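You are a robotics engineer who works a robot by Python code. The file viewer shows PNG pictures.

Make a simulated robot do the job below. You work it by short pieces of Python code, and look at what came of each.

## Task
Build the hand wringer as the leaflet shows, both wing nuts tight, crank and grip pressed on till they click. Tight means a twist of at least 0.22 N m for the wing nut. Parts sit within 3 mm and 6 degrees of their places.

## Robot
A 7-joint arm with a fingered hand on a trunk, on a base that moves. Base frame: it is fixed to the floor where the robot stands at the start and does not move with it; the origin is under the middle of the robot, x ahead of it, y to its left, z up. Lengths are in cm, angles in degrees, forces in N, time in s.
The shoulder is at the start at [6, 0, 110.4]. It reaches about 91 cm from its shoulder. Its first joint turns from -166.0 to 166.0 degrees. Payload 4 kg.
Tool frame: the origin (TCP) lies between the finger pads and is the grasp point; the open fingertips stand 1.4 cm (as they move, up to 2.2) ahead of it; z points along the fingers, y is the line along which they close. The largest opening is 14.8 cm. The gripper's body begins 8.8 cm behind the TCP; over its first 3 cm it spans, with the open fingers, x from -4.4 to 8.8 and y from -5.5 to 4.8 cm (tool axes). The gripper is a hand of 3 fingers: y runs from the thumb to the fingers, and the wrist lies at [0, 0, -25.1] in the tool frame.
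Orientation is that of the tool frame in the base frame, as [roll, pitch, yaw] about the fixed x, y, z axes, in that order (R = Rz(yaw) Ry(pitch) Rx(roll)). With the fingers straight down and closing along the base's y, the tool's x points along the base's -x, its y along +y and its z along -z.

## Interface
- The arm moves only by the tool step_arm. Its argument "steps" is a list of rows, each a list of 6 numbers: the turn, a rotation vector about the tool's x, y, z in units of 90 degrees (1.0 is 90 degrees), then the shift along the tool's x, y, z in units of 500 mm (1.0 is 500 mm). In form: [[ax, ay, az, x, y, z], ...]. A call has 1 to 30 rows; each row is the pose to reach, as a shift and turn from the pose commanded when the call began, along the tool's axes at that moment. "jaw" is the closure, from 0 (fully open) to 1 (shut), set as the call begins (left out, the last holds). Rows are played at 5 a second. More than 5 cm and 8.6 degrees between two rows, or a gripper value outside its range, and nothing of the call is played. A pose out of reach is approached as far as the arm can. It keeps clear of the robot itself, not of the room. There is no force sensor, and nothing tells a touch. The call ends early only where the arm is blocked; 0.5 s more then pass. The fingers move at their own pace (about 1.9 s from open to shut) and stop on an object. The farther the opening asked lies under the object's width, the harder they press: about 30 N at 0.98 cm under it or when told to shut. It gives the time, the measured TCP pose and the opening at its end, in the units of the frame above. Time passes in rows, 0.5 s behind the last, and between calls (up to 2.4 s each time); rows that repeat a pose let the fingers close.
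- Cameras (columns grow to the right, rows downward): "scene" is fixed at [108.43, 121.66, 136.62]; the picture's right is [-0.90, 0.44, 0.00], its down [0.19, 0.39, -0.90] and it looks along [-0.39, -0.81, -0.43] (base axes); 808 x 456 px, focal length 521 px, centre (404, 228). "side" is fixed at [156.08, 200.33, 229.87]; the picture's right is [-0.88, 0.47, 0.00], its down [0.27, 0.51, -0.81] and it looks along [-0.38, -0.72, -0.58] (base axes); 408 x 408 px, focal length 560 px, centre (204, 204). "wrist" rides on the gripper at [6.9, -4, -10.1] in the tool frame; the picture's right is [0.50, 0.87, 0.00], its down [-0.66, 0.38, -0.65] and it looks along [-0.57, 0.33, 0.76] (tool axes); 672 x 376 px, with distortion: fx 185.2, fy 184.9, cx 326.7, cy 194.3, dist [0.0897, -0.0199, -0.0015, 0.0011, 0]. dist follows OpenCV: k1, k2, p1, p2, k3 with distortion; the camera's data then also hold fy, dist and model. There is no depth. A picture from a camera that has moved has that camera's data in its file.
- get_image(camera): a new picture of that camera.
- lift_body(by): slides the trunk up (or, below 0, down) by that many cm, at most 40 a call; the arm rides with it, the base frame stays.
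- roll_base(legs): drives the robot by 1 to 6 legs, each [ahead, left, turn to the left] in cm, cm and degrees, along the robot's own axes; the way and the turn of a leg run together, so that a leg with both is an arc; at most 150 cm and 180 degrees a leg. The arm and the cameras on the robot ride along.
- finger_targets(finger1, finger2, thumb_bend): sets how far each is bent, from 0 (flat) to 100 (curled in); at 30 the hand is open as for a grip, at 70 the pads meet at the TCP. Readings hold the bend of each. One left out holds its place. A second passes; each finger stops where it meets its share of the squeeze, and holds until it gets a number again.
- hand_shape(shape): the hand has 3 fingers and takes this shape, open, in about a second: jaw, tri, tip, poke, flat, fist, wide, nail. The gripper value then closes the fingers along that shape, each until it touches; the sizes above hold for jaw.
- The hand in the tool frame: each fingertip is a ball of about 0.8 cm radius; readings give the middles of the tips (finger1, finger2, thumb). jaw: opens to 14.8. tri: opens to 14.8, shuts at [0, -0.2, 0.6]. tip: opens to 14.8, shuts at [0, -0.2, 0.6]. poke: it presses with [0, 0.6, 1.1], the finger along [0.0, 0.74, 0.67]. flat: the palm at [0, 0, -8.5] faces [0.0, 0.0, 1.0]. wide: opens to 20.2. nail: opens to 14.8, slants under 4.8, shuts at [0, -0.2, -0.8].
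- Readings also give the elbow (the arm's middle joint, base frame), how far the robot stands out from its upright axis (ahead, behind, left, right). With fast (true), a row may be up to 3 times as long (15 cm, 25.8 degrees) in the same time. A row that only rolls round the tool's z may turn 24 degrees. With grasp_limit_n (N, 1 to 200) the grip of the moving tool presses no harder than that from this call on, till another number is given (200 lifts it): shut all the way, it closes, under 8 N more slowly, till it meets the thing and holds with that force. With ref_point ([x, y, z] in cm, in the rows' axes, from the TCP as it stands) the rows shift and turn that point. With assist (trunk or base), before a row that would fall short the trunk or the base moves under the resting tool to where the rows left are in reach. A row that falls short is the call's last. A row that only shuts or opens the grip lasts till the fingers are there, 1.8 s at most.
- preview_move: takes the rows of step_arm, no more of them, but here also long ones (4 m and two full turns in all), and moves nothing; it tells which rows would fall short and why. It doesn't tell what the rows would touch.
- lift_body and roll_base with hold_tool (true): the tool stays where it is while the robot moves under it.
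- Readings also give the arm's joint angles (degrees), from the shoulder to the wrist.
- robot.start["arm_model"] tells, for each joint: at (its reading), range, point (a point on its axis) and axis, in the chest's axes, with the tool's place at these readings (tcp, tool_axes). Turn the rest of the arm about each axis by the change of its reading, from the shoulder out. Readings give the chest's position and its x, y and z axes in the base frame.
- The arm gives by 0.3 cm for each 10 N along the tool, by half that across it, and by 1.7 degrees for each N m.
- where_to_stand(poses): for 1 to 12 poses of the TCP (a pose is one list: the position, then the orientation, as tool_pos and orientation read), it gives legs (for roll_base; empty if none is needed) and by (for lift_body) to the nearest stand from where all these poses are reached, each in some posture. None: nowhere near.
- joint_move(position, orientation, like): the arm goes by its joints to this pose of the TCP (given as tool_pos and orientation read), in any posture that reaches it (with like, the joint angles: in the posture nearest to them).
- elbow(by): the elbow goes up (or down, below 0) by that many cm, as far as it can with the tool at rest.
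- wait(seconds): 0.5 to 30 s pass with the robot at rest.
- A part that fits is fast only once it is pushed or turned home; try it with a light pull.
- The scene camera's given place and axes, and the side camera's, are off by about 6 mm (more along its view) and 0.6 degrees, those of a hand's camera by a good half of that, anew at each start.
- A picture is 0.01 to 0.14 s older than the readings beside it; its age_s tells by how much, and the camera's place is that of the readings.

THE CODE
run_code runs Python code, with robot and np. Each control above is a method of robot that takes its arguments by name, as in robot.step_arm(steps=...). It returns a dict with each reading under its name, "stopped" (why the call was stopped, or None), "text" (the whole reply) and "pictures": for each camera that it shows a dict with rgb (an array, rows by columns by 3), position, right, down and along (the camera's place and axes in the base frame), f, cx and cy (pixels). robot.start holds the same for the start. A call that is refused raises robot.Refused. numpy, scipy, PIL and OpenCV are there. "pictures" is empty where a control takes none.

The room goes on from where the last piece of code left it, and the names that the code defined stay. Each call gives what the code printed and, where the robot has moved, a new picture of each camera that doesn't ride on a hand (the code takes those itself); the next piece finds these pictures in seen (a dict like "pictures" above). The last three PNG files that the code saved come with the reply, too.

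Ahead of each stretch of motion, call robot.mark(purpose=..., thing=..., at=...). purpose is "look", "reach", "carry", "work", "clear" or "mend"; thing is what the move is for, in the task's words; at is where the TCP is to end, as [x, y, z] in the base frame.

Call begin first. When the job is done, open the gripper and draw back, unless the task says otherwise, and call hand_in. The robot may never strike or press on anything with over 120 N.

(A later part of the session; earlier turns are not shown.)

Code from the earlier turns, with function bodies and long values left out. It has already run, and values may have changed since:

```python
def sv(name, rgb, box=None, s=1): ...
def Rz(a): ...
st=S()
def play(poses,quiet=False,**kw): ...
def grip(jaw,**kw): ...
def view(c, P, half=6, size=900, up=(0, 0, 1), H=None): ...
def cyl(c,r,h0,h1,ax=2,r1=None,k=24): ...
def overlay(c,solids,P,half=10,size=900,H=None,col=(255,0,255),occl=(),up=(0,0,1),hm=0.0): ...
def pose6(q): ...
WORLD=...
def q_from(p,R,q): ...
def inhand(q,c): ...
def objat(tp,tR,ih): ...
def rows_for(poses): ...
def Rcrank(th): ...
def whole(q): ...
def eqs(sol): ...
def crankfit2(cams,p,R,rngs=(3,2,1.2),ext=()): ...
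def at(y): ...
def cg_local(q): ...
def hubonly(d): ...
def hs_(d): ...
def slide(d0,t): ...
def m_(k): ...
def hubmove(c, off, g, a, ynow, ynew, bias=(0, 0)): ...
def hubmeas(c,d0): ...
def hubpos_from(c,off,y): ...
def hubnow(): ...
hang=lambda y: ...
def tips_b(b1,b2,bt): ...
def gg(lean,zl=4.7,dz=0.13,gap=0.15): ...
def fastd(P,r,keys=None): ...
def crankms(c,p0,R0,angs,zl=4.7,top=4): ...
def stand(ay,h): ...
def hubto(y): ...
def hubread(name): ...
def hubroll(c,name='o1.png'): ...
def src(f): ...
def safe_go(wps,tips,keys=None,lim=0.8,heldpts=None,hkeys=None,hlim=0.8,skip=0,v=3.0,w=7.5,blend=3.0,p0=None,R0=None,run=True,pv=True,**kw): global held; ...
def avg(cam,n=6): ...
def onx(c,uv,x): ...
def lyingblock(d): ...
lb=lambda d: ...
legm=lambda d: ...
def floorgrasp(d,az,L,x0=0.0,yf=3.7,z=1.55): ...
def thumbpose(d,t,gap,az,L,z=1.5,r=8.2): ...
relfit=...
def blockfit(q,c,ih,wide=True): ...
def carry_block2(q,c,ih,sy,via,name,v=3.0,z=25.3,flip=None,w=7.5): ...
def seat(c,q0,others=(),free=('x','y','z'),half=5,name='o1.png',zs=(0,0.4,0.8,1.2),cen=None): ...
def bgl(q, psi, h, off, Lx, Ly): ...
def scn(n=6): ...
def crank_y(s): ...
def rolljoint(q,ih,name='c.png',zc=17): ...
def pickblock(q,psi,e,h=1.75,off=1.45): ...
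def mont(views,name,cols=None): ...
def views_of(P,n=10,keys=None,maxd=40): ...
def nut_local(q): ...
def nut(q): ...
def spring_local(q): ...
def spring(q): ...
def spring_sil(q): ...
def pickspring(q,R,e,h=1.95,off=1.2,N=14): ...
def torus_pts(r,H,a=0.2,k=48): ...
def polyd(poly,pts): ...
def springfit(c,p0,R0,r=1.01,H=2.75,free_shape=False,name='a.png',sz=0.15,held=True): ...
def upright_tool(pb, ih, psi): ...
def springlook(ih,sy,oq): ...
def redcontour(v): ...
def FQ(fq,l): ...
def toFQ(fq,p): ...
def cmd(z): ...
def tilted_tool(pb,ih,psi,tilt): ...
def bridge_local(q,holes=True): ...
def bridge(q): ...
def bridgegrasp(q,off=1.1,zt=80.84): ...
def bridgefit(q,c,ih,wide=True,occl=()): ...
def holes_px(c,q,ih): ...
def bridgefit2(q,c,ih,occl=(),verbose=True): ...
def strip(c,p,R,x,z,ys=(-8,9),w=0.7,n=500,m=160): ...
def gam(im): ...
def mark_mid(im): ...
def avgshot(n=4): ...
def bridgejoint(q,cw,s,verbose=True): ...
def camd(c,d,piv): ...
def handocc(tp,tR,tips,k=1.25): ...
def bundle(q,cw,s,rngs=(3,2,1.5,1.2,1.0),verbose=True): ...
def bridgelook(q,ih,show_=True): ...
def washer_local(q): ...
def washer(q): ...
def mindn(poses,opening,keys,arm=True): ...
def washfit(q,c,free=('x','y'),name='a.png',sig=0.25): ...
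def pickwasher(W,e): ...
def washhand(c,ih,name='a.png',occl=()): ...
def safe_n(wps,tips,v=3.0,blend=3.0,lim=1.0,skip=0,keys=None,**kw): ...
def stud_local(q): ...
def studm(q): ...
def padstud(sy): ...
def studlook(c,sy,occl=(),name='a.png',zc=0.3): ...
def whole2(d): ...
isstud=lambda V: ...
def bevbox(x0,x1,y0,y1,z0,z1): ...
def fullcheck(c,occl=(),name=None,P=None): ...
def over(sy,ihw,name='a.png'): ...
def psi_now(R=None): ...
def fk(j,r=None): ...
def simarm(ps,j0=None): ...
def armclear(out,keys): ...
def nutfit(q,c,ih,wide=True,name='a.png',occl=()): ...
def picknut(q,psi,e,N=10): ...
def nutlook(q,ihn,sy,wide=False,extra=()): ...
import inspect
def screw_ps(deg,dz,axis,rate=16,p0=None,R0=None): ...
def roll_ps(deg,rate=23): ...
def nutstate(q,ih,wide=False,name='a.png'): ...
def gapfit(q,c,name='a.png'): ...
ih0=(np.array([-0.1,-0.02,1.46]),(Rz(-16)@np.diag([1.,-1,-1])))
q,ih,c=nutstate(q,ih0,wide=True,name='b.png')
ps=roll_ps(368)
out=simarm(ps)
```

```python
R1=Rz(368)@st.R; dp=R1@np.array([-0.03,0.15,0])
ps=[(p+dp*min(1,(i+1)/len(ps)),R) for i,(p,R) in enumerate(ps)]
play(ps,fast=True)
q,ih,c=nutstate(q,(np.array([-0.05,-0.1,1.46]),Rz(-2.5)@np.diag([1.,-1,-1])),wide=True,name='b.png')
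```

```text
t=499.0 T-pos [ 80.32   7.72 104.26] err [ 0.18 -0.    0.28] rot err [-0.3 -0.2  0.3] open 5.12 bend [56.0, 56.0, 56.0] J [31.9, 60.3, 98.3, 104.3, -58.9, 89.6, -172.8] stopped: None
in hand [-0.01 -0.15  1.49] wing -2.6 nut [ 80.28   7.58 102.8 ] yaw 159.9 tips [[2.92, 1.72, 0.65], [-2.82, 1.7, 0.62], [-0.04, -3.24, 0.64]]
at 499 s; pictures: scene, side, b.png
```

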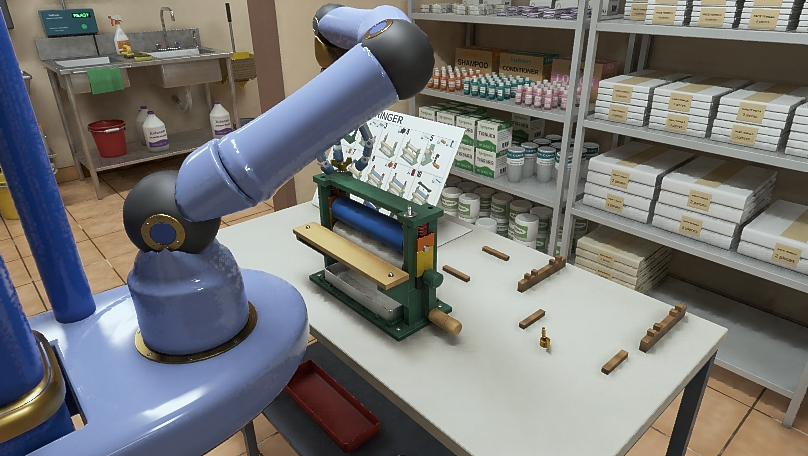

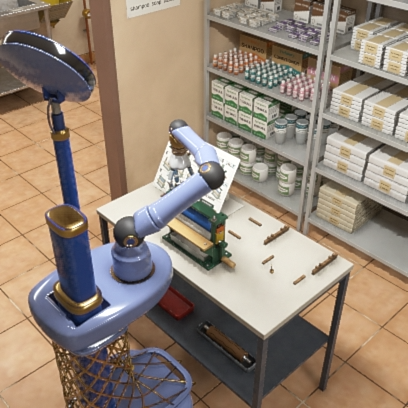

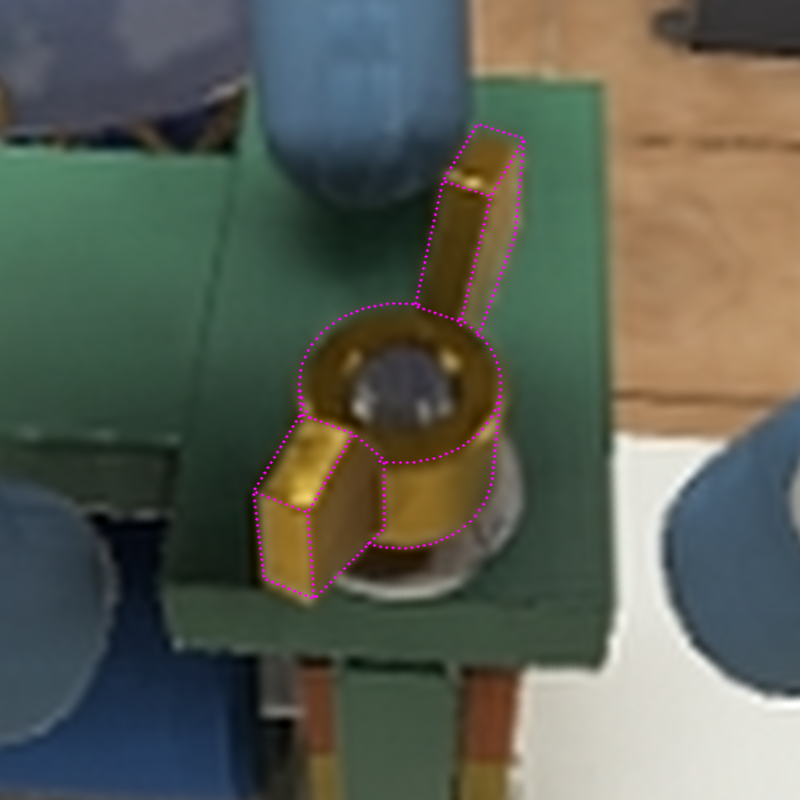

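```python
def wing(ih): return np.degrees(np.arctan2(ih[1][1,0],ih[1][0,0]))
def tiptan(r=None):
    T=np.array((r or st.last)['fingertips']); az=np.radians([30,150,270]); return (-T[:,0]*np.sin(az)+T[:,1]*np.cos(az)).round(2)
grip(1.0,grasp_limit_n=25)
q,ih,c=nutstate(q,ih,wide=True); print('tangential',tiptan())
AX=(st.p+st.R@np.array([-0.06,-0.12,0]))[:2]
if abs(ih[0][0])<0.3:
    play(screw_ps(170,-0.03,AX,rate=18),fast=True)
    q,ih,c=nutstate(q,ih,wide=True,name='b.png'); print('tangential',tiptan())
```

```text
t=500.9 T-pos [ 80.32   7.66 104.26] err [ 0.19 -0.07  0.28] rot err [-0.4 -0.3  0.2] open 1.39 bend [67.0, 67.0, 65.0] J [31.9, 60.1, 98.2, 104.3, -58.8, 89.6, -172.6] stopped: None
in hand [ 0.04 -0.22  1.56] wing -3.2 nut [ 80.2    7.49 102.71] yaw 160.4 tips [[1.28, 0.77, 0.57], [-1.13, 0.7, 0.78], [-0.06, -1.79, 0.64]]
tangential [ 0.03 -0.04 -0.06]
t=503.5 T-pos [ 80.31   7.13 104.13] err [ 0.13 -0.33  0.18] rot err [-0.5  0.2  0.1] open 1.44 bend [69.0, 69.0, 65.0] J [25.9, 29.1, 67.7, 104.4, -29.2, 66.2, -25.8] stopped: None
in hand [-0.44 -0.7   1.6 ] wing -7.1 nut [ 79.99   7.93 102.52] yaw -5.8 tips [[0.93, 0.6, 0.43], [-0.71, 0.8, 0.5], [0.0, -1.49, 0.54]]
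tangential [ 0.05 -0.34  0.  ]
at 503 s; pictures: scene, side, a.png, b.png
```

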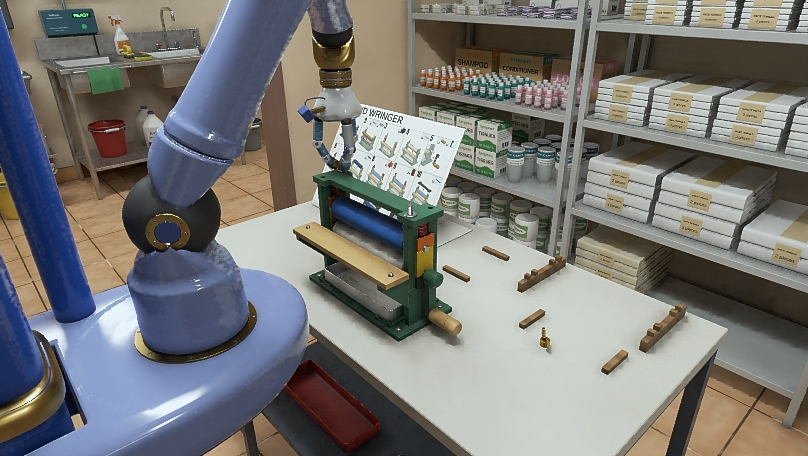

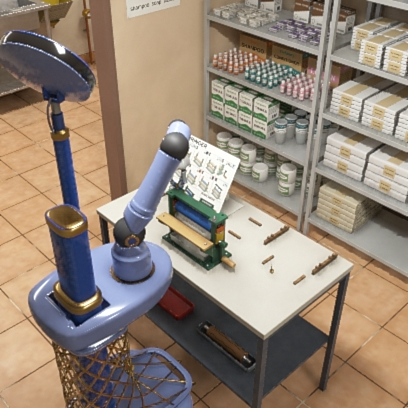

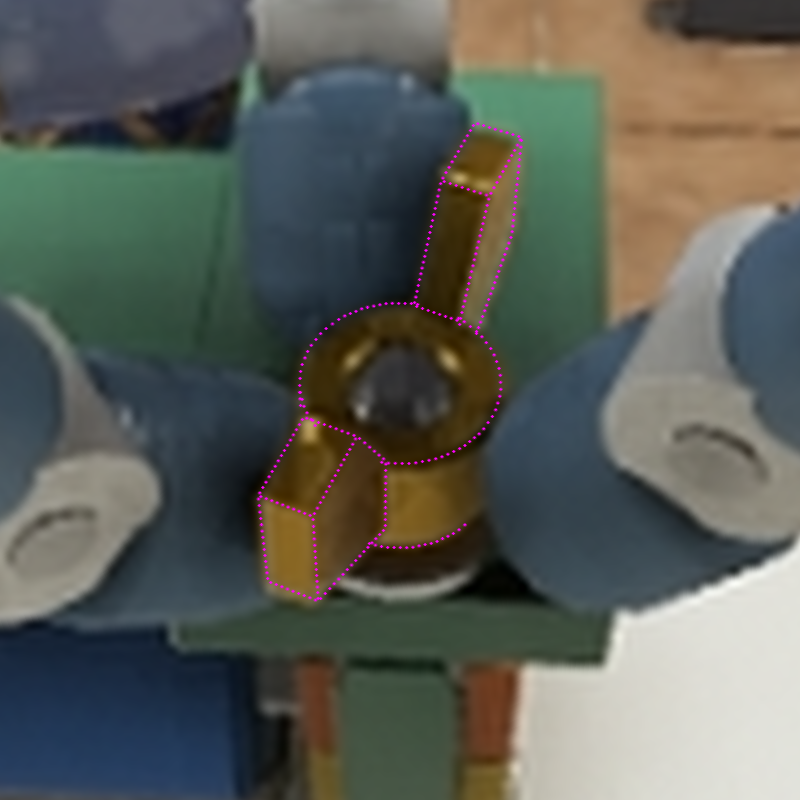

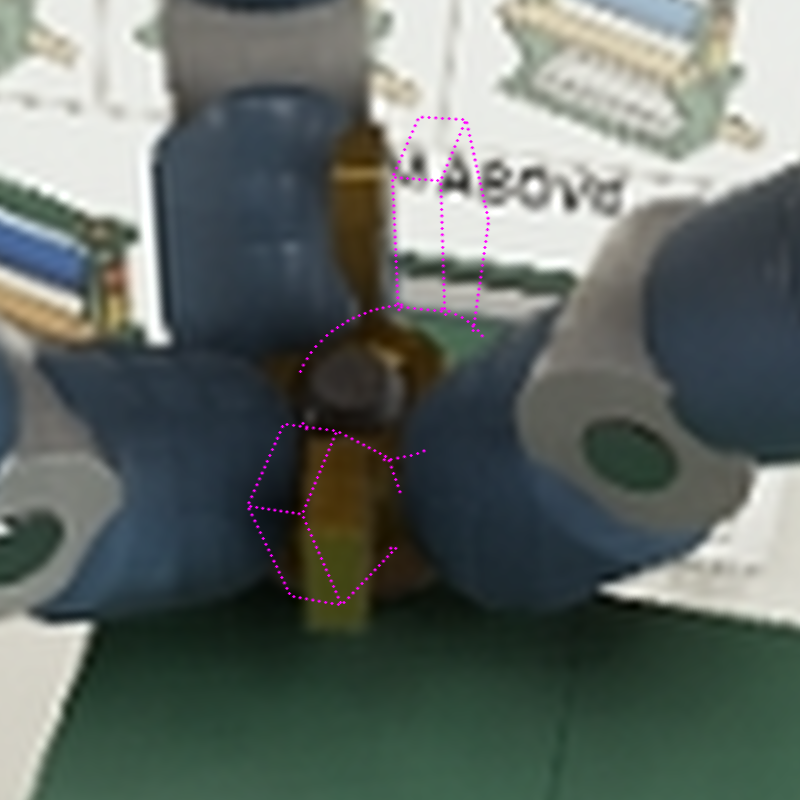

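```python
def ihw(w,p=(-0.2,-0.15,1.5)): return (np.array(p,float),Rz(w)@np.diag([1.,-1,-1]))
q,ih,c=nutstate(q,ihw(-29,(-0.25,-0.2,1.5)),wide=True,name='b.png'); print(psi_now(), st.last['orientation'])
sv('a.png',gam(view(c,pose6(q)[0]+[0,0,1],5,900)['rgb'],0.6) if 1 else 0)
```

```text
in hand [-0.25 -0.13  1.47] wing -22.4 nut [ 80.05   7.33 102.65] yaw 9.5 tips [[0.93, 0.6, 0.43], [-0.71, 0.8, 0.5], [0.0, -1.49, 0.54]]
167.0 [179.5, 0.1, 1.9]
Traceback (most recent call last):
  File "code308", line 3, in <module>
    sv('a.png',gam(view(c,pose6(q)[0]+[0,0,1],5,900)['rgb'],0.6) if 1 else 0)
               ~~~^^^^^^^^^^^^^^^^^^^^^^^^^^^^^^^^^^^^^^^^^^^^^^
TypeError: gam() takes 1 positional argument but 2 were given
at 503 s; pictures: b.png
```

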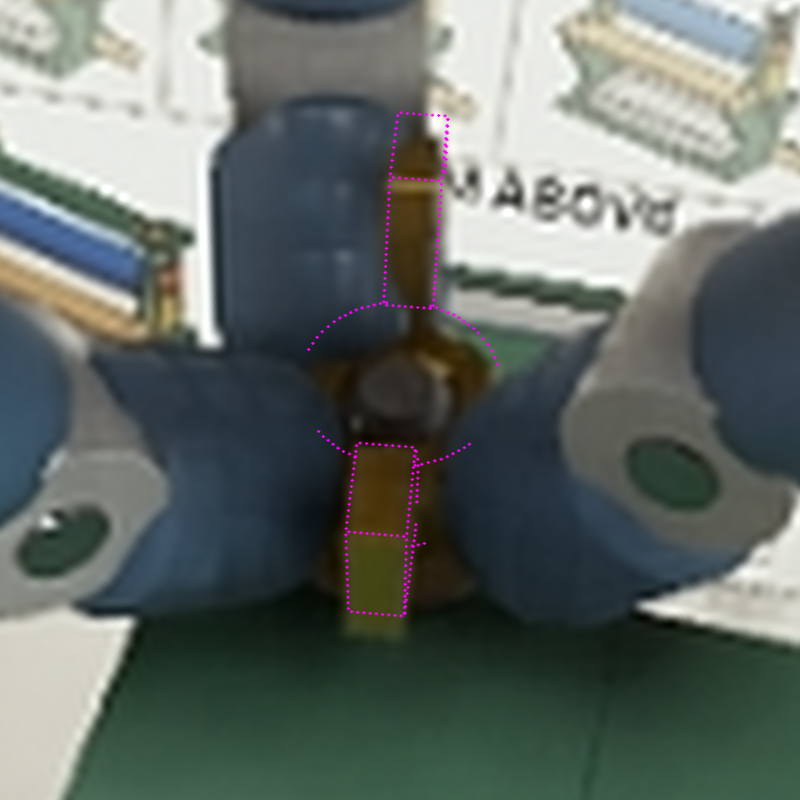

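```python
def nutstate2(q,ws,p=(-0.15,-0.12,1.47),name='b.png',c=None):
    # nut known upright: search wing angle
    import io,contextlib
    c=c or avgshot(3); best=None
    tp,tR=c['tool']
    ih=ihw(np.mean(ws),p); q=q_from(*objat(tp,tR,ih),q)
    S=[(dx,dy,0,0,0,g) for g in np.array(ws)-np.mean(ws) for dx,dy in((0,0),(0.2,0),(-0.2,0),(0,0.2),(0,-0.2))]
    with contextlib.redirect_stdout(io.StringIO()):
        pb,Rb=relfit(nut_local(q),c,ih,S,pv=np.array([0,0,1.2]),rngs=(4,3,2,1.2),hm=0.0,prior=dict(a=0.7,b=0.7,g=10,z=0.08))
    q=q_from(pb,Rb,q); ih=inhand(q,c)
    sv(name,gam(overlay(c,nut(q),pb+Rb@[0,0,1.0],3.3,800,hm=0.0)['rgb']))
    print('in hand',ih[0].round(2),'wing %.1f'%wing(ih),'nut',pose6(q)[0].round(2),'yaw %.1f'%q['yaw'],'tips',st.last['fingertips'],'tan',tiptan())
    return q,ih,c
q,ih,c=nutstate2(q,[-30,-22,-14],name='a.png')
play(screw_ps(30,0,AX,rate=8))
q,ih,c=nutstate2(q,[-55,-47,-39,-31,-23])
```

```text
in hand [-0.2  -0.17  1.46] wing -22.3 nut [ 80.11   7.36 102.67] yaw 9.4 tips [[0.93, 0.6, 0.43], [-0.71, 0.8, 0.5], [0.0, -1.49, 0.54]] tan [ 0.05 -0.34  0.  ]
t=504.7 T-pos [ 80.21   7.41 104.14] err [ 0.11 -0.06  0.19] rot err [-0.3  0.3  0.5] open 1.45 bend [69.0, 69.0, 65.0] J [22.1, 25.7, 61.1, 104.3, -24.9, 64.4, 0.1] stopped: None
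in hand [-0.02 -0.23  1.47] wing -21.6 nut [ 80.24   7.56 102.7 ] yaw -20.9 tips [[0.93, 0.6, 0.43], [-0.78, 0.79, 0.5], [0.0, -1.49, 0.54]] tan [ 0.05 -0.29  0.  ]
at 505 s; pictures: scene, side, a.png, b.png
```

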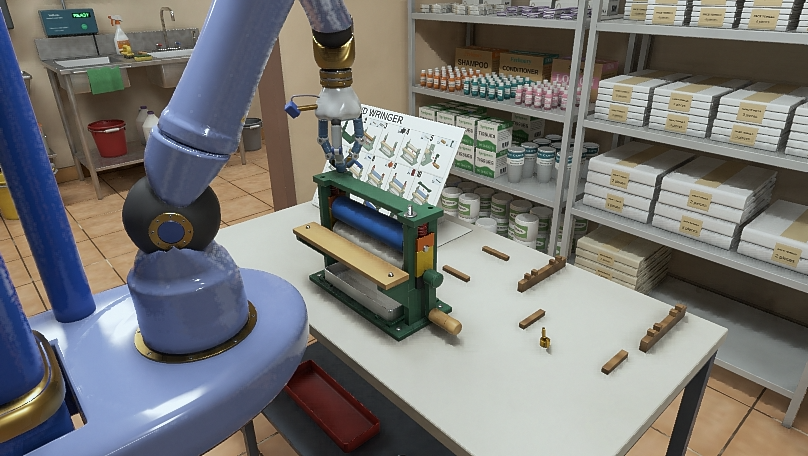

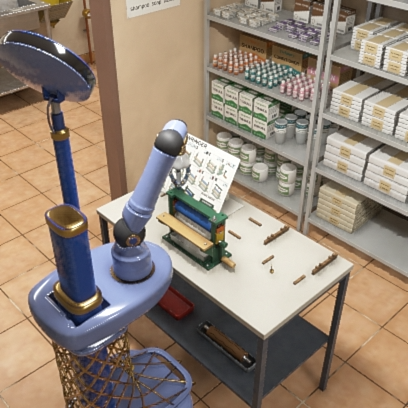

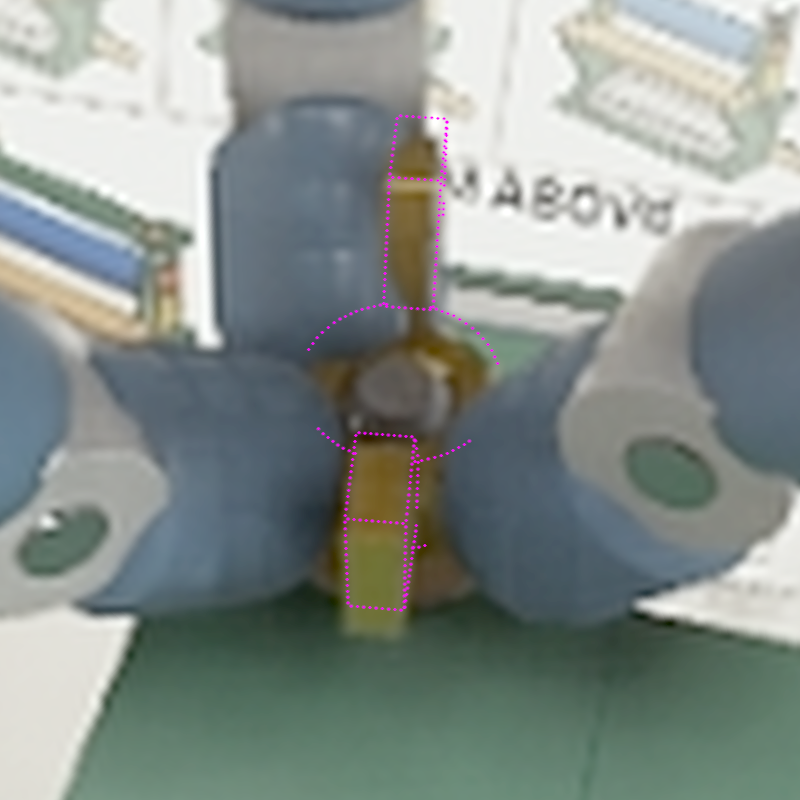

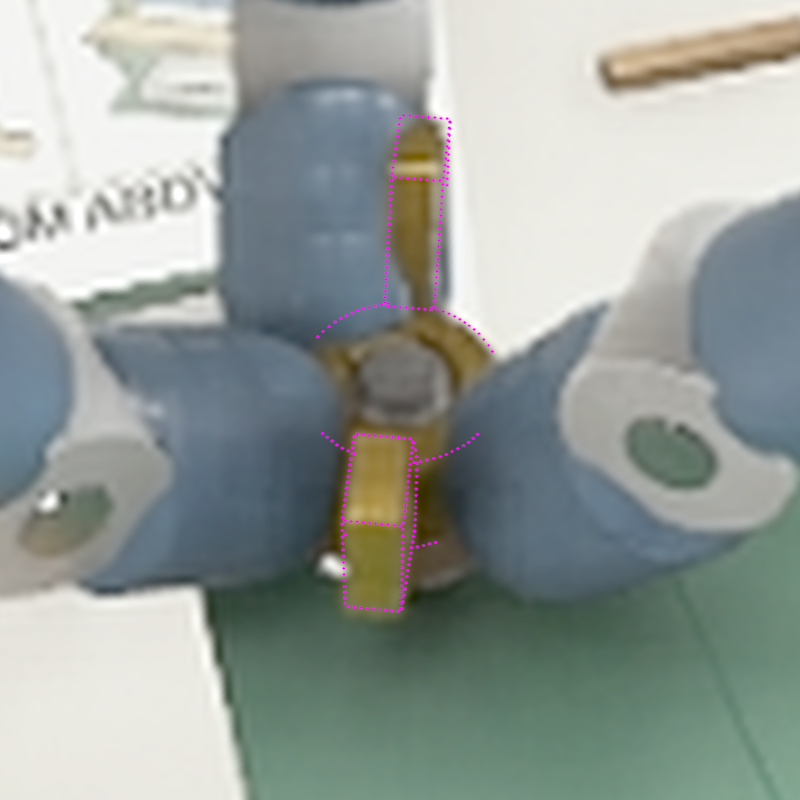

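```python
w0=wing(ih)
for k in range(3):
    play(screw_ps(45,0,AX,rate=12),fast=True)
    q,ih,c=nutstate2(q,[w0-40,w0-30,w0-20,w0-10,w0])
    if wing(ih)<w0-8: break
    w0=wing(ih)
```

```text
t=506.1 T-pos [ 79.94   7.46 104.14] err [-0.09 -0.07  0.19] rot err [-0.   0.1  0.4] open 1.43 bend [69.0, 69.0, 65.0] J [14.2, 21.5, 49.3, 103.9, -18.1, 62.8, 39.1] stopped: None
in hand [ 0.01 -0.29  1.44] wing -20.3 nut [ 80.19   7.43 102.7 ] yaw -67.3 tips [[0.84, 0.69, 0.46], [-0.78, 0.7, 0.48], [0.0, -1.49, 0.54]] tan [ 0.18 -0.22  0.  ]
t=507.6 T-pos [ 79.99   7.67 104.06] err [-0.02  0.04  0.11] rot err [-0.3 -0.2  0.2] open 1.43 bend [70.0, 69.0, 65.0] J [8.5, 19.2, 41.2, 104.2, -14.1, 61.8, 80.7] stopped: None
in hand [ 0.01 -0.38  1.48] wing -18.1 nut [ 80.23   7.36 102.61] yaw -114.7 tips [[0.75, 0.56, 0.42], [-0.73, 0.64, 0.57], [0.0, -1.49, 0.54]] tan [ 0.11 -0.19  0.  ]
t=509.0 T-pos [ 80.25   7.76 104.01] err [0.18 0.05 0.06] rot err [-0.2 -0.1  0.4] open 1.4 bend [70.0, 69.0, 65.0] J [1.0, 17.2, 31.6, 104.5, -10.1, 61.0, 122.0] stopped: None
in hand [-0.04 -0.32  1.47] wing -18.7 nut [ 80.26   7.49 102.58] yaw -158.9 tips [[0.75, 0.56, 0.42], [-0.73, 0.64, 0.57], [0.0, -1.49, 0.54]] tan [ 0.11 -0.19  0.  ]
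at 509 s; pictures: scene, side, b.png
```

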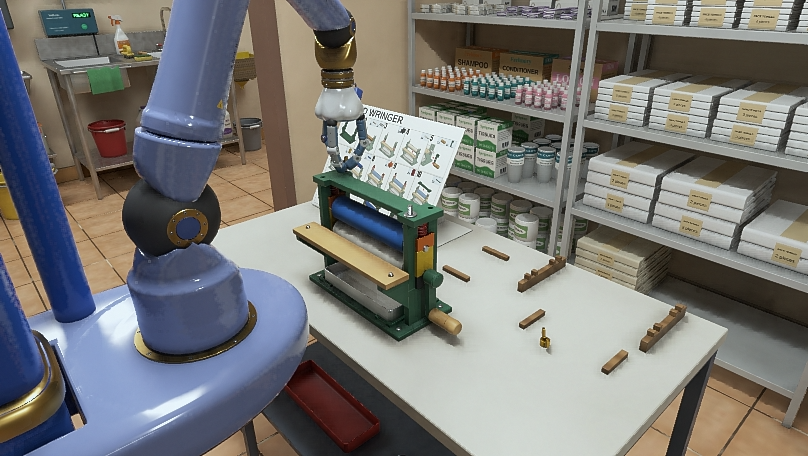

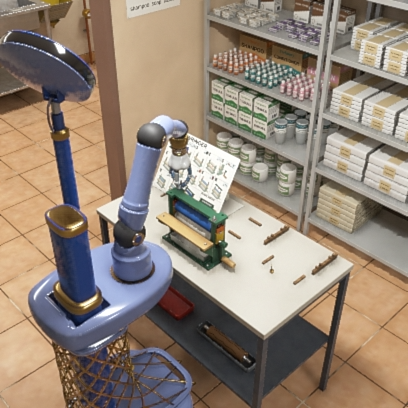

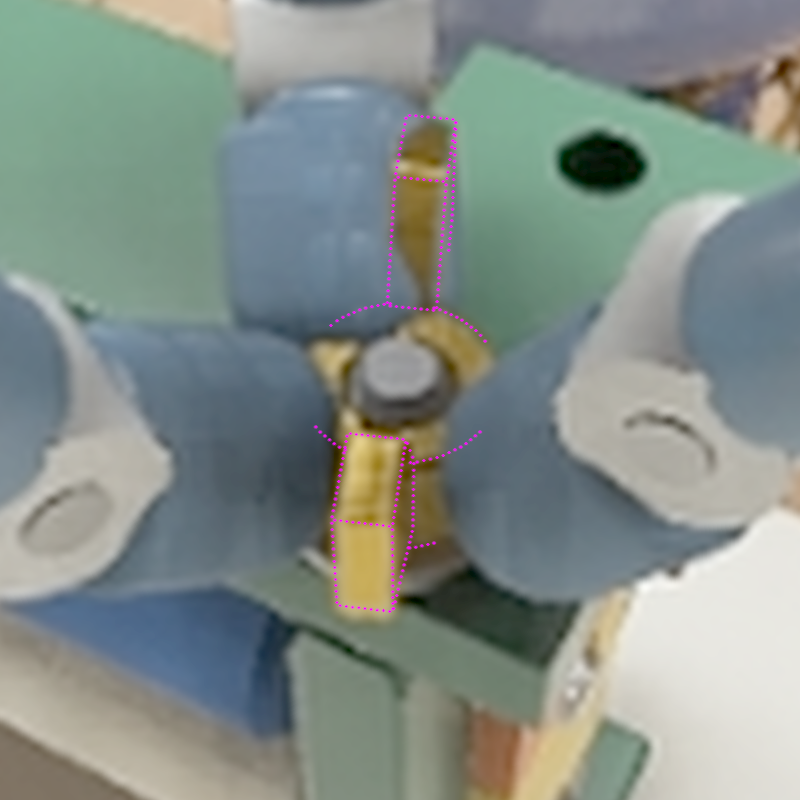

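```python
w0=wing(ih)
play(screw_ps(36,0,AX,rate=12),fast=True)
q,ih,c=nutstate2(q,[w0-30,w0-20,w0-10,w0],p=(-0.05,-0.25,1.47))
if wing(ih)>w0-8:
    grip(1-5.0/14.8)
    w0=wing(ih); q,ih,c=nutstate2(q,[w0-8,w0,w0+8],p=(-0.05,-0.1,1.47),name='c.png'); gapfit(q,c)
```

```text
t=510.1 T-pos [ 80.47   7.74 104.  ] err [0.31 0.02 0.05] rot err [-0.1 -0.3  0. ] open 1.41 bend [69.0, 69.0, 65.0] J [-4.8, 16.3, 24.6, 104.6, -7.5, 61.0, 156.1] stopped: None
in hand [-0.02 -0.3   1.46] wing -19.9 nut [ 80.3    7.55 102.61] yaw 165.9 tips [[0.84, 0.6, 0.49], [-0.73, 0.64, 0.57], [0.0, -1.49, 0.54]] tan [ 0.1  -0.19  0.  ]
t=511.7 T-pos [ 80.29   7.7  104.29] err [ 0.13 -0.03  0.34] rot err [-0.  -0.2  0.2] open 5.17 bend [57.0, 56.0, 56.0] J [-4.8, 16.3, 24.7, 104.3, -7.5, 61.2, 156.0] stopped: None
in hand [ 0.07 -0.25  1.5 ] wing -19.5 nut [ 80.05   7.54 102.85] yaw 165.7 tips [[2.78, 1.59, 0.56], [-2.89, 1.72, 0.57], [0.02, -3.32, 0.65]] tan [-0.01 -0.04  0.02]
at 512 s; pictures: scene, side, b.png, c.png, a.png
```

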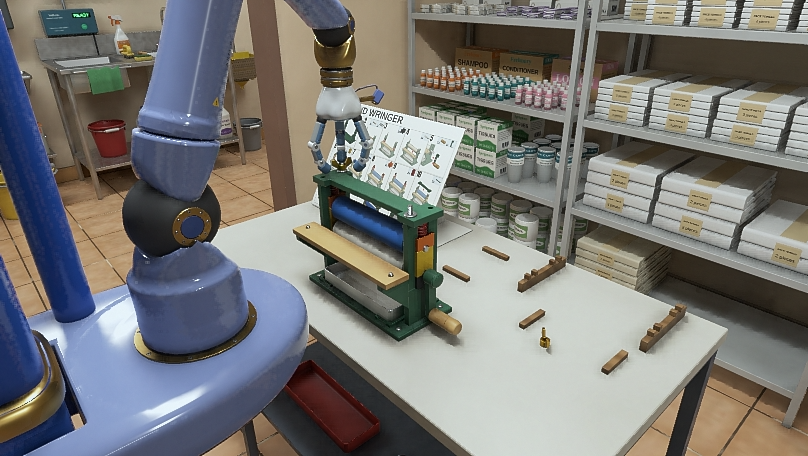

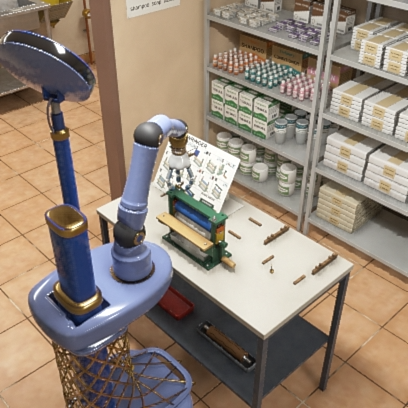

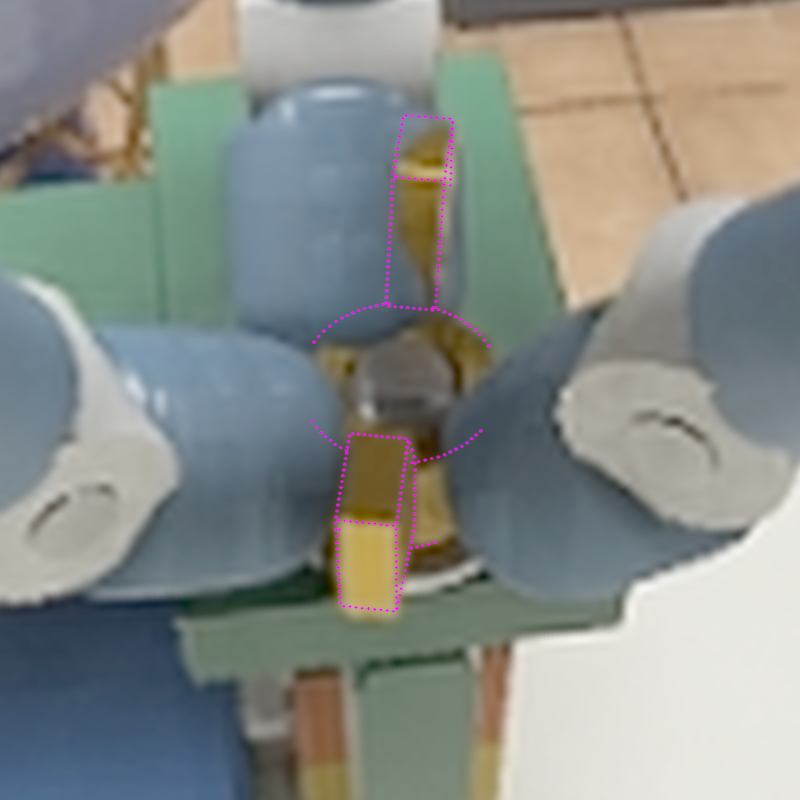

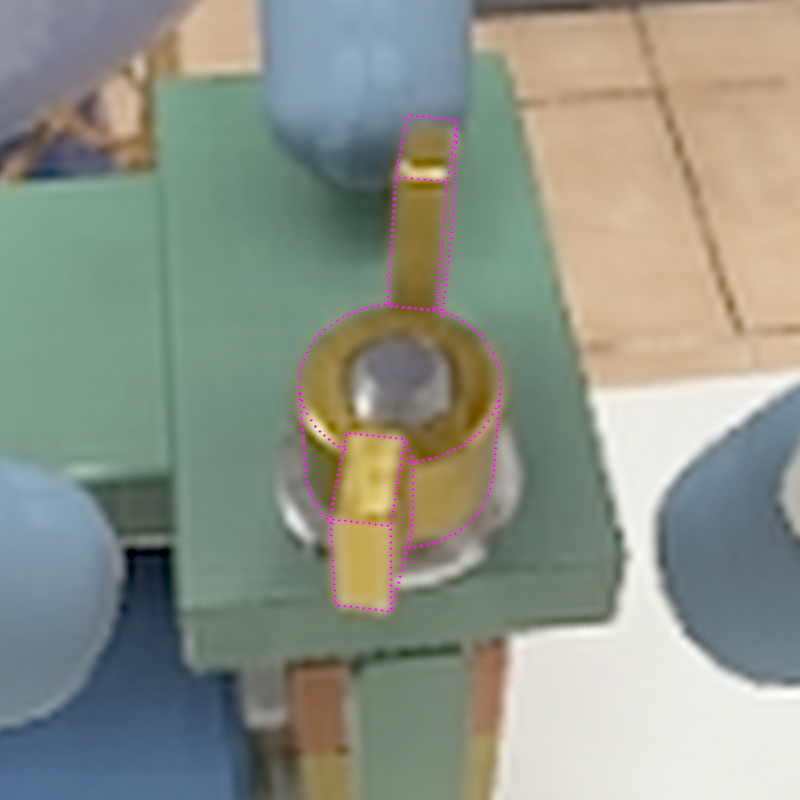

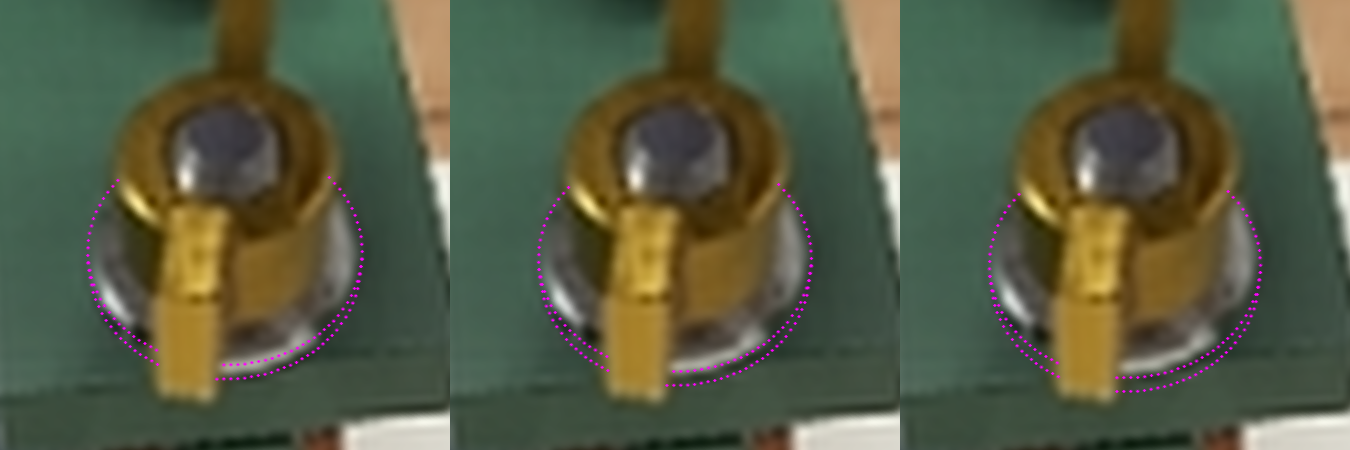

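```python
c=avgshot(8); q,ih,c=nutstate2(q,[-22,-18],p=(0.05,-0.2,1.5),c=c)
p,R=pose6(q); top=p+R@[0,0,q['H']]
print([ (np.ptp(V,0).round(2),V[:,2].max().round(2)) for V in WORLD['in_studs']])
vs=[]
for h in (0.15,0.25,0.35,0.45):
    vs.append(overlay(c,[cyl(top[:2],0.29,top[2]+h-0.001,top[2]+h,k=20)],top,1.1,450,hm=0.0))
mont(vs,'a.png',4)
print(robot.preview_move(steps=rows_for(roll_ps(376)))['text'])
```

```text
in hand [ 0.06 -0.25  1.52] wing -19.6 nut [ 80.06   7.54 102.84] yaw 165.8 tips [[2.78, 1.59, 0.56], [-2.89, 1.72, 0.57], [0.02, -3.32, 0.65]] tan [-0.01 -0.04  0.02]
[(array([0.8 , 0.8 , 3.23]), np.float64(104.23)), (array([0.8 , 0.8 , 3.23]), np.float64(104.23))]
every row is in reach
fingertips at the last pose, as now bent (base frame): [[72.9, 29.7, 103.6], [78.6, 29.5, 103.6], [75.5, 24.7, 103.7]]
at 512 s; pictures: scene, side, b.png, a.png
```

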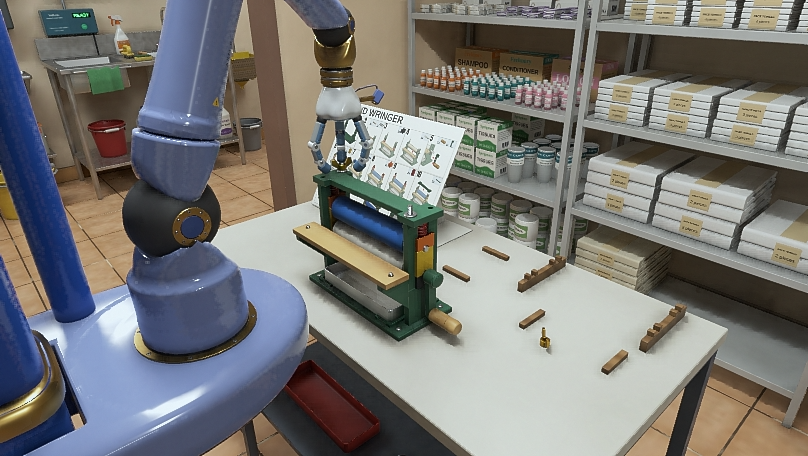

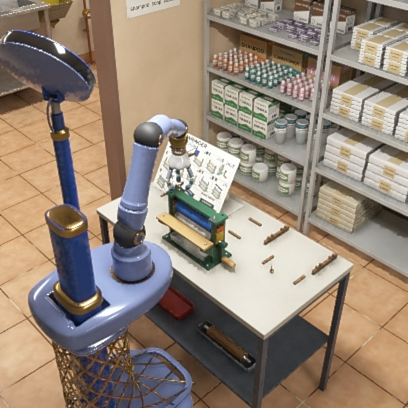

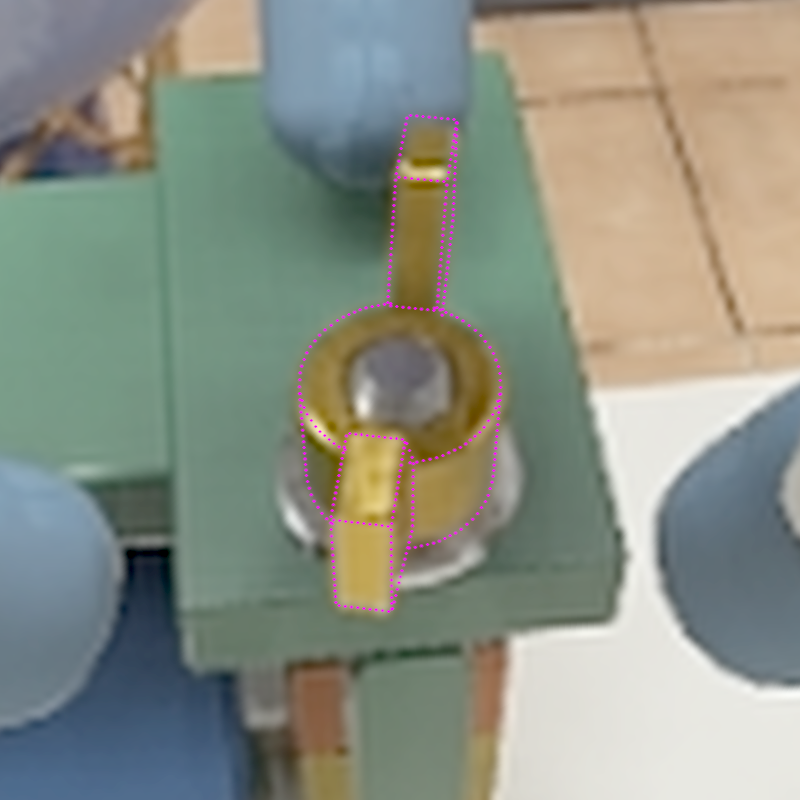

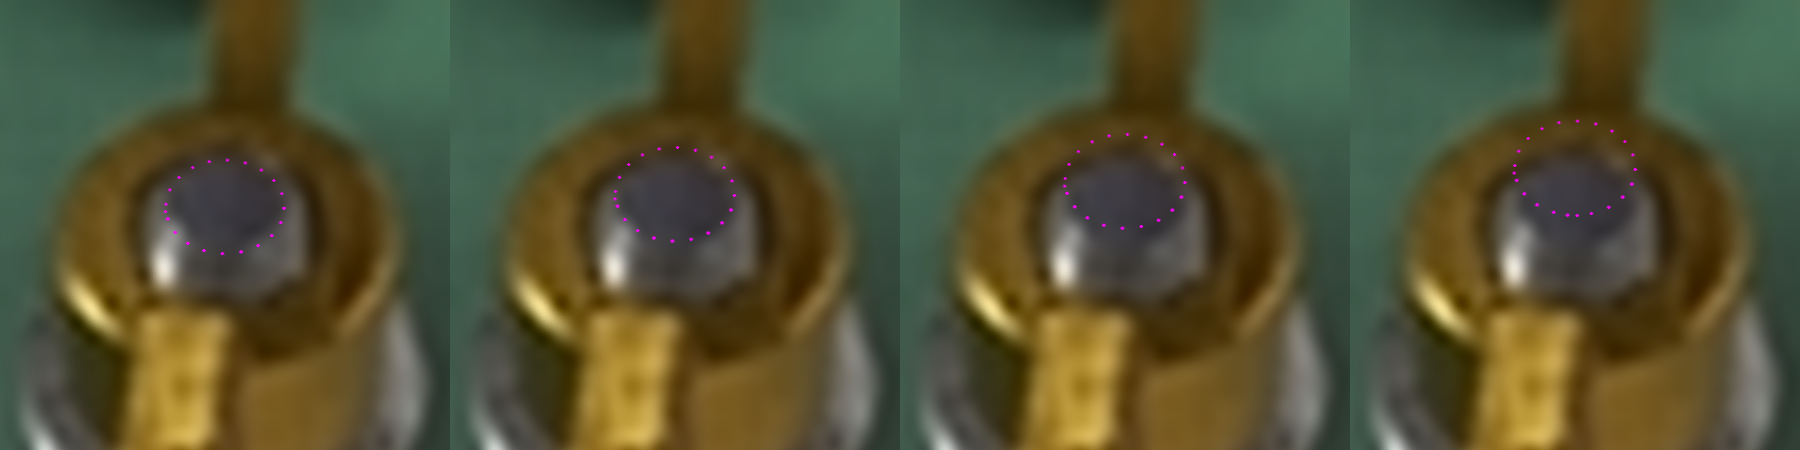

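```python
ps=roll_ps(376); R1=Rz(376)@st.R; dp=R1@np.array([0.1,-0.08,0])+[0,0,-0.1]
ps=[(p+dp*min(1,(i+1)/len(ps)),R) for i,(p,R) in enumerate(ps)]
play(ps,fast=True); print(st.last['elbow'])
q,ih,c=nutstate2(q,[-8,-3,2],p=(-0.05,-0.15,1.5),name='a.png')
if not st.last['stopped'] and abs(wing(ih)+3)<5 and np.linalg.norm(ih[0][:2]-[-0.05,-0.15])<0.25:
    grip(1.0,grasp_limit_n=15)
    AX=(st.p+st.R@np.array([-0.05,-0.15,0]))[:2]
    w0=wing(ih)
    for k,a in enumerate((60,60,60,50,50,45,45)):
        play(screw_ps(a,-0.01,AX,rate=15),fast=True)
        q,ih,c=nutstate2(q,[w0-50,w0-40,w0-30,w0-20,w0-10,w0])
        if wing(ih)<-28 or wing(ih)<w0-16: break
        w0=wing(ih)
```

```text
t=515.8 T-pos [ 80.09   7.71 104.11] err [0.05 0.03 0.26] rot err [-0.4 -0.1  0.3] open 5.11 bend [57.0, 56.0, 56.0] J [29.3, 71.0, 106.2, 104.1, -67.2, 99.7, -172.8] stopped: None
[76.51, 59.78, 121.9]
in hand [-0.12 -0.15  1.49] wing -3.4 nut [ 80.17   7.56 102.71] yaw 165.7 tips [[2.78, 1.59, 0.56], [-2.91, 1.59, 0.59], [0.02, -3.32, 0.65]] tan [-0.01  0.08  0.02]
t=518.3 T-pos [ 80.07   7.73 104.07] err [0.03 0.05 0.22] rot err [-0.3 -0.  -0. ] open 1.31 bend [69.0, 67.0, 66.0] J [29.2, 70.9, 106.0, 104.1, -67.2, 99.6, -172.5] stopped: None
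t=519.7 T-pos [ 80.3    7.73 103.96] err [0.12 0.13 0.12] rot err [-0.1 -0.1 -0.1] open 1.33 bend [68.0, 67.0, 66.0] J [31.2, 62.5, 99.5, 104.4, -60.9, 91.4, -116.0] stopped: None
in hand [-0.12 -0.08  1.47] wing -11.4 nut [ 80.3    7.59 102.6 ] yaw 113.3 tips [[1.17, 0.51, 0.59], [-1.05, 0.79, 0.6], [-0.06, -1.42, 0.55]] tan [-0.14 -0.16 -0.06]
t=521.1 T-pos [ 80.53   7.58 104.07] err [0.35 0.14 0.24] rot err [-0.1 -0.3  0.1] open 1.32 bend [69.0, 67.0, 66.0] J [32.2, 52.5, 92.1, 104.3, -52.6, 82.9, -61.8] stopped: None
in hand [-0.13 -0.15  1.5 ] wing -9.1 nut [ 80.35   7.58 102.63] yaw 51.3 tips [[0.98, 0.52, 0.48], [-1.04, 0.7, 0.52], [-0.06, -1.42, 0.55]] tan [-0.04 -0.09 -0.06]
t=522.4 T-pos [ 80.37   7.24 104.03] err [ 0.33 -0.12  0.21] rot err [-0.4 -0.3  0.2] open 1.33 bend [69.0, 67.0, 66.0] J [31.2, 41.4, 82.3, 104.1, -42.5, 74.3, -9.8] stopped: None
in hand [-0.11 -0.21  1.49] wing -5.1 nut [ 80.33   7.43 102.6 ] yaw -12.7 tips [[0.88, 0.55, 0.46], [-1.18, 0.6, 0.68], [-0.04, -1.57, 0.53]] tan [ 0.04  0.07 -0.04]
t=523.7 T-pos [ 80.16   7.24 104.16] err [ 0.24 -0.17  0.35] rot err [-0.5 -0.2  0.2] open 1.34 bend [69.0, 67.0, 66.0] J [27.4, 32.2, 71.3, 104.0, -32.5, 68.0, 31.9] stopped: None
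in hand [-0.12 -0.21  1.49] wing -5.0 nut [ 80.3    7.42 102.67] yaw -62.8 tips [[0.94, 0.49, 0.53], [-1.18, 0.6, 0.68], [-0.04, -1.57, 0.53]] tan [-0.05  0.07 -0.04]
t=525.2 T-pos [ 80.03   7.41 104.07] err [ 0.15 -0.13  0.27] rot err [-0.4 -0.1  0.1] open 1.34 bend [69.0, 67.0, 66.0] J [21.5, 25.8, 60.1, 103.9, -24.2, 64.5, 74.7] stopped: None
in hand [-0.07 -0.25  1.48] wing -7.0 nut [ 80.2    7.35 102.67] yaw -110.8 tips [[1.0, 0.5, 0.41], [-1.18, 0.6, 0.68], [-0.04, -1.57, 0.53]] tan [-0.07  0.07 -0.04]
t=526.4 T-pos [ 80.06   7.51 104.18] err [ 0.12 -0.14  0.39] rot err [-0.4 -0.2  0.1] open 1.33 bend [69.0, 67.0, 66.0] J [14.8, 21.7, 49.7, 104.0, -18.0, 62.7, 114.0] stopped: None
in hand [-0.15 -0.22  1.5 ] wing -13.5 nut [ 80.22   7.38 102.64] yaw -149.4 tips [[0.96, 0.44, 0.44], [-1.13, 0.69, 0.46], [-0.04, -1.57, 0.53]] tan [-0.1  -0.03 -0.04]
t=527.7 T-pos [ 80.21   7.79 104.01] err [0.15 0.11 0.23] rot err [-0.5 -0.1  0.4] open 1.31 bend [69.0, 69.0, 66.0] J [6.7, 18.5, 38.7, 104.5, -12.6, 61.3, 154.1] stopped: None
in hand [-0.23 -0.34  1.47] wing -30.0 nut [ 80.19   7.38 102.6 ] yaw -177.6 tips [[0.96, 0.53, 0.51], [-0.79, 0.93, 0.45], [-0.04, -1.57, 0.53]] tan [-0.02 -0.41 -0.04]
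at 528 s; pictures: scene, side, a.png, b.png
```

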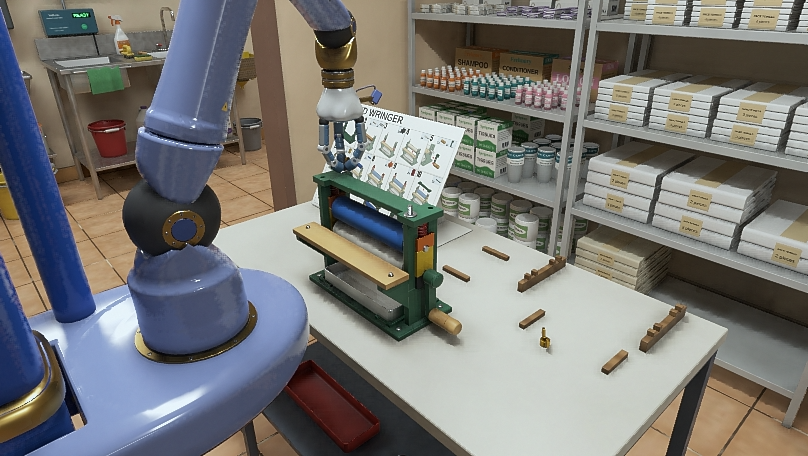

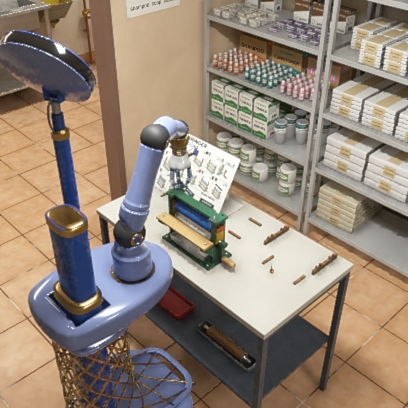

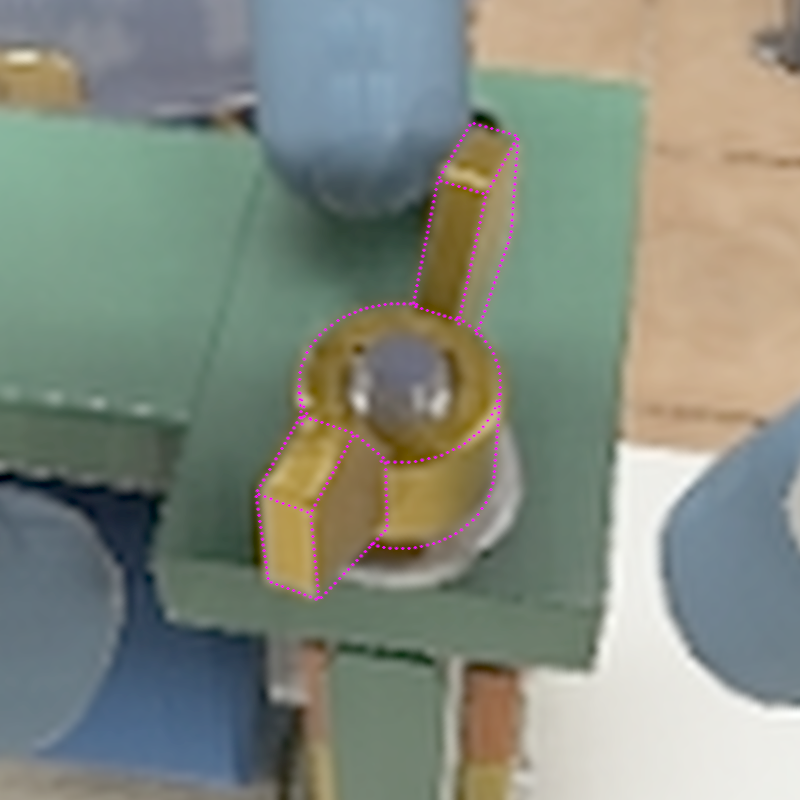

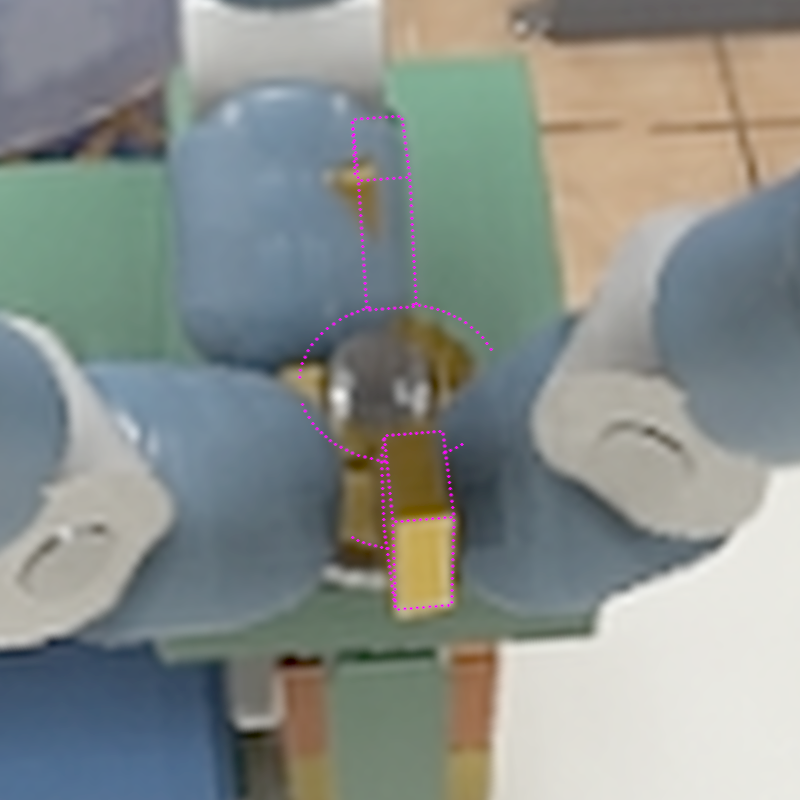

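```python
from scipy.optimize import least_squares
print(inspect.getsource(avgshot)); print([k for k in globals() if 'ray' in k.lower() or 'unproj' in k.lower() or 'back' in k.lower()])
cL=avgshot(8); JL=st.last['joint angles']
q,ih,_=nutstate2(q,[-42,-37,-33],p=(-0.15,-0.19,1.47),c=cL,name='a.png')
grip(1-5.0/14.8)
cU=avgshot(8)
q,ih,_=nutstate2(q,[-42,-37,-33],p=(-0.1,-0.15,1.47),c=cU)
sv('c.png',cU['rgb'])
```

```text
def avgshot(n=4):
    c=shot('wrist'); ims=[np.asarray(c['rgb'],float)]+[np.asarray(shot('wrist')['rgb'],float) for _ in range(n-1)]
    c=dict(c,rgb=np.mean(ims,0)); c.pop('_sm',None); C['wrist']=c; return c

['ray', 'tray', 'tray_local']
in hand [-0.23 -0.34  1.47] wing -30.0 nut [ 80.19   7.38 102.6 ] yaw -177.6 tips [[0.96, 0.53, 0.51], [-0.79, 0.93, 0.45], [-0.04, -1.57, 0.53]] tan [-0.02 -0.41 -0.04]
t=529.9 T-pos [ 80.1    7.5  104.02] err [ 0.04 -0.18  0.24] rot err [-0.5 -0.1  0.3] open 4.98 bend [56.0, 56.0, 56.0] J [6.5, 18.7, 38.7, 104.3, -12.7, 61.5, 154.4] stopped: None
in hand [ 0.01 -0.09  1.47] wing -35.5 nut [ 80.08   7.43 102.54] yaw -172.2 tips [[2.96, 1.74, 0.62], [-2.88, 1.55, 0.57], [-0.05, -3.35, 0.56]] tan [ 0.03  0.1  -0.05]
at 530 s; pictures: scene, side, a.png, b.png, c.png
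```

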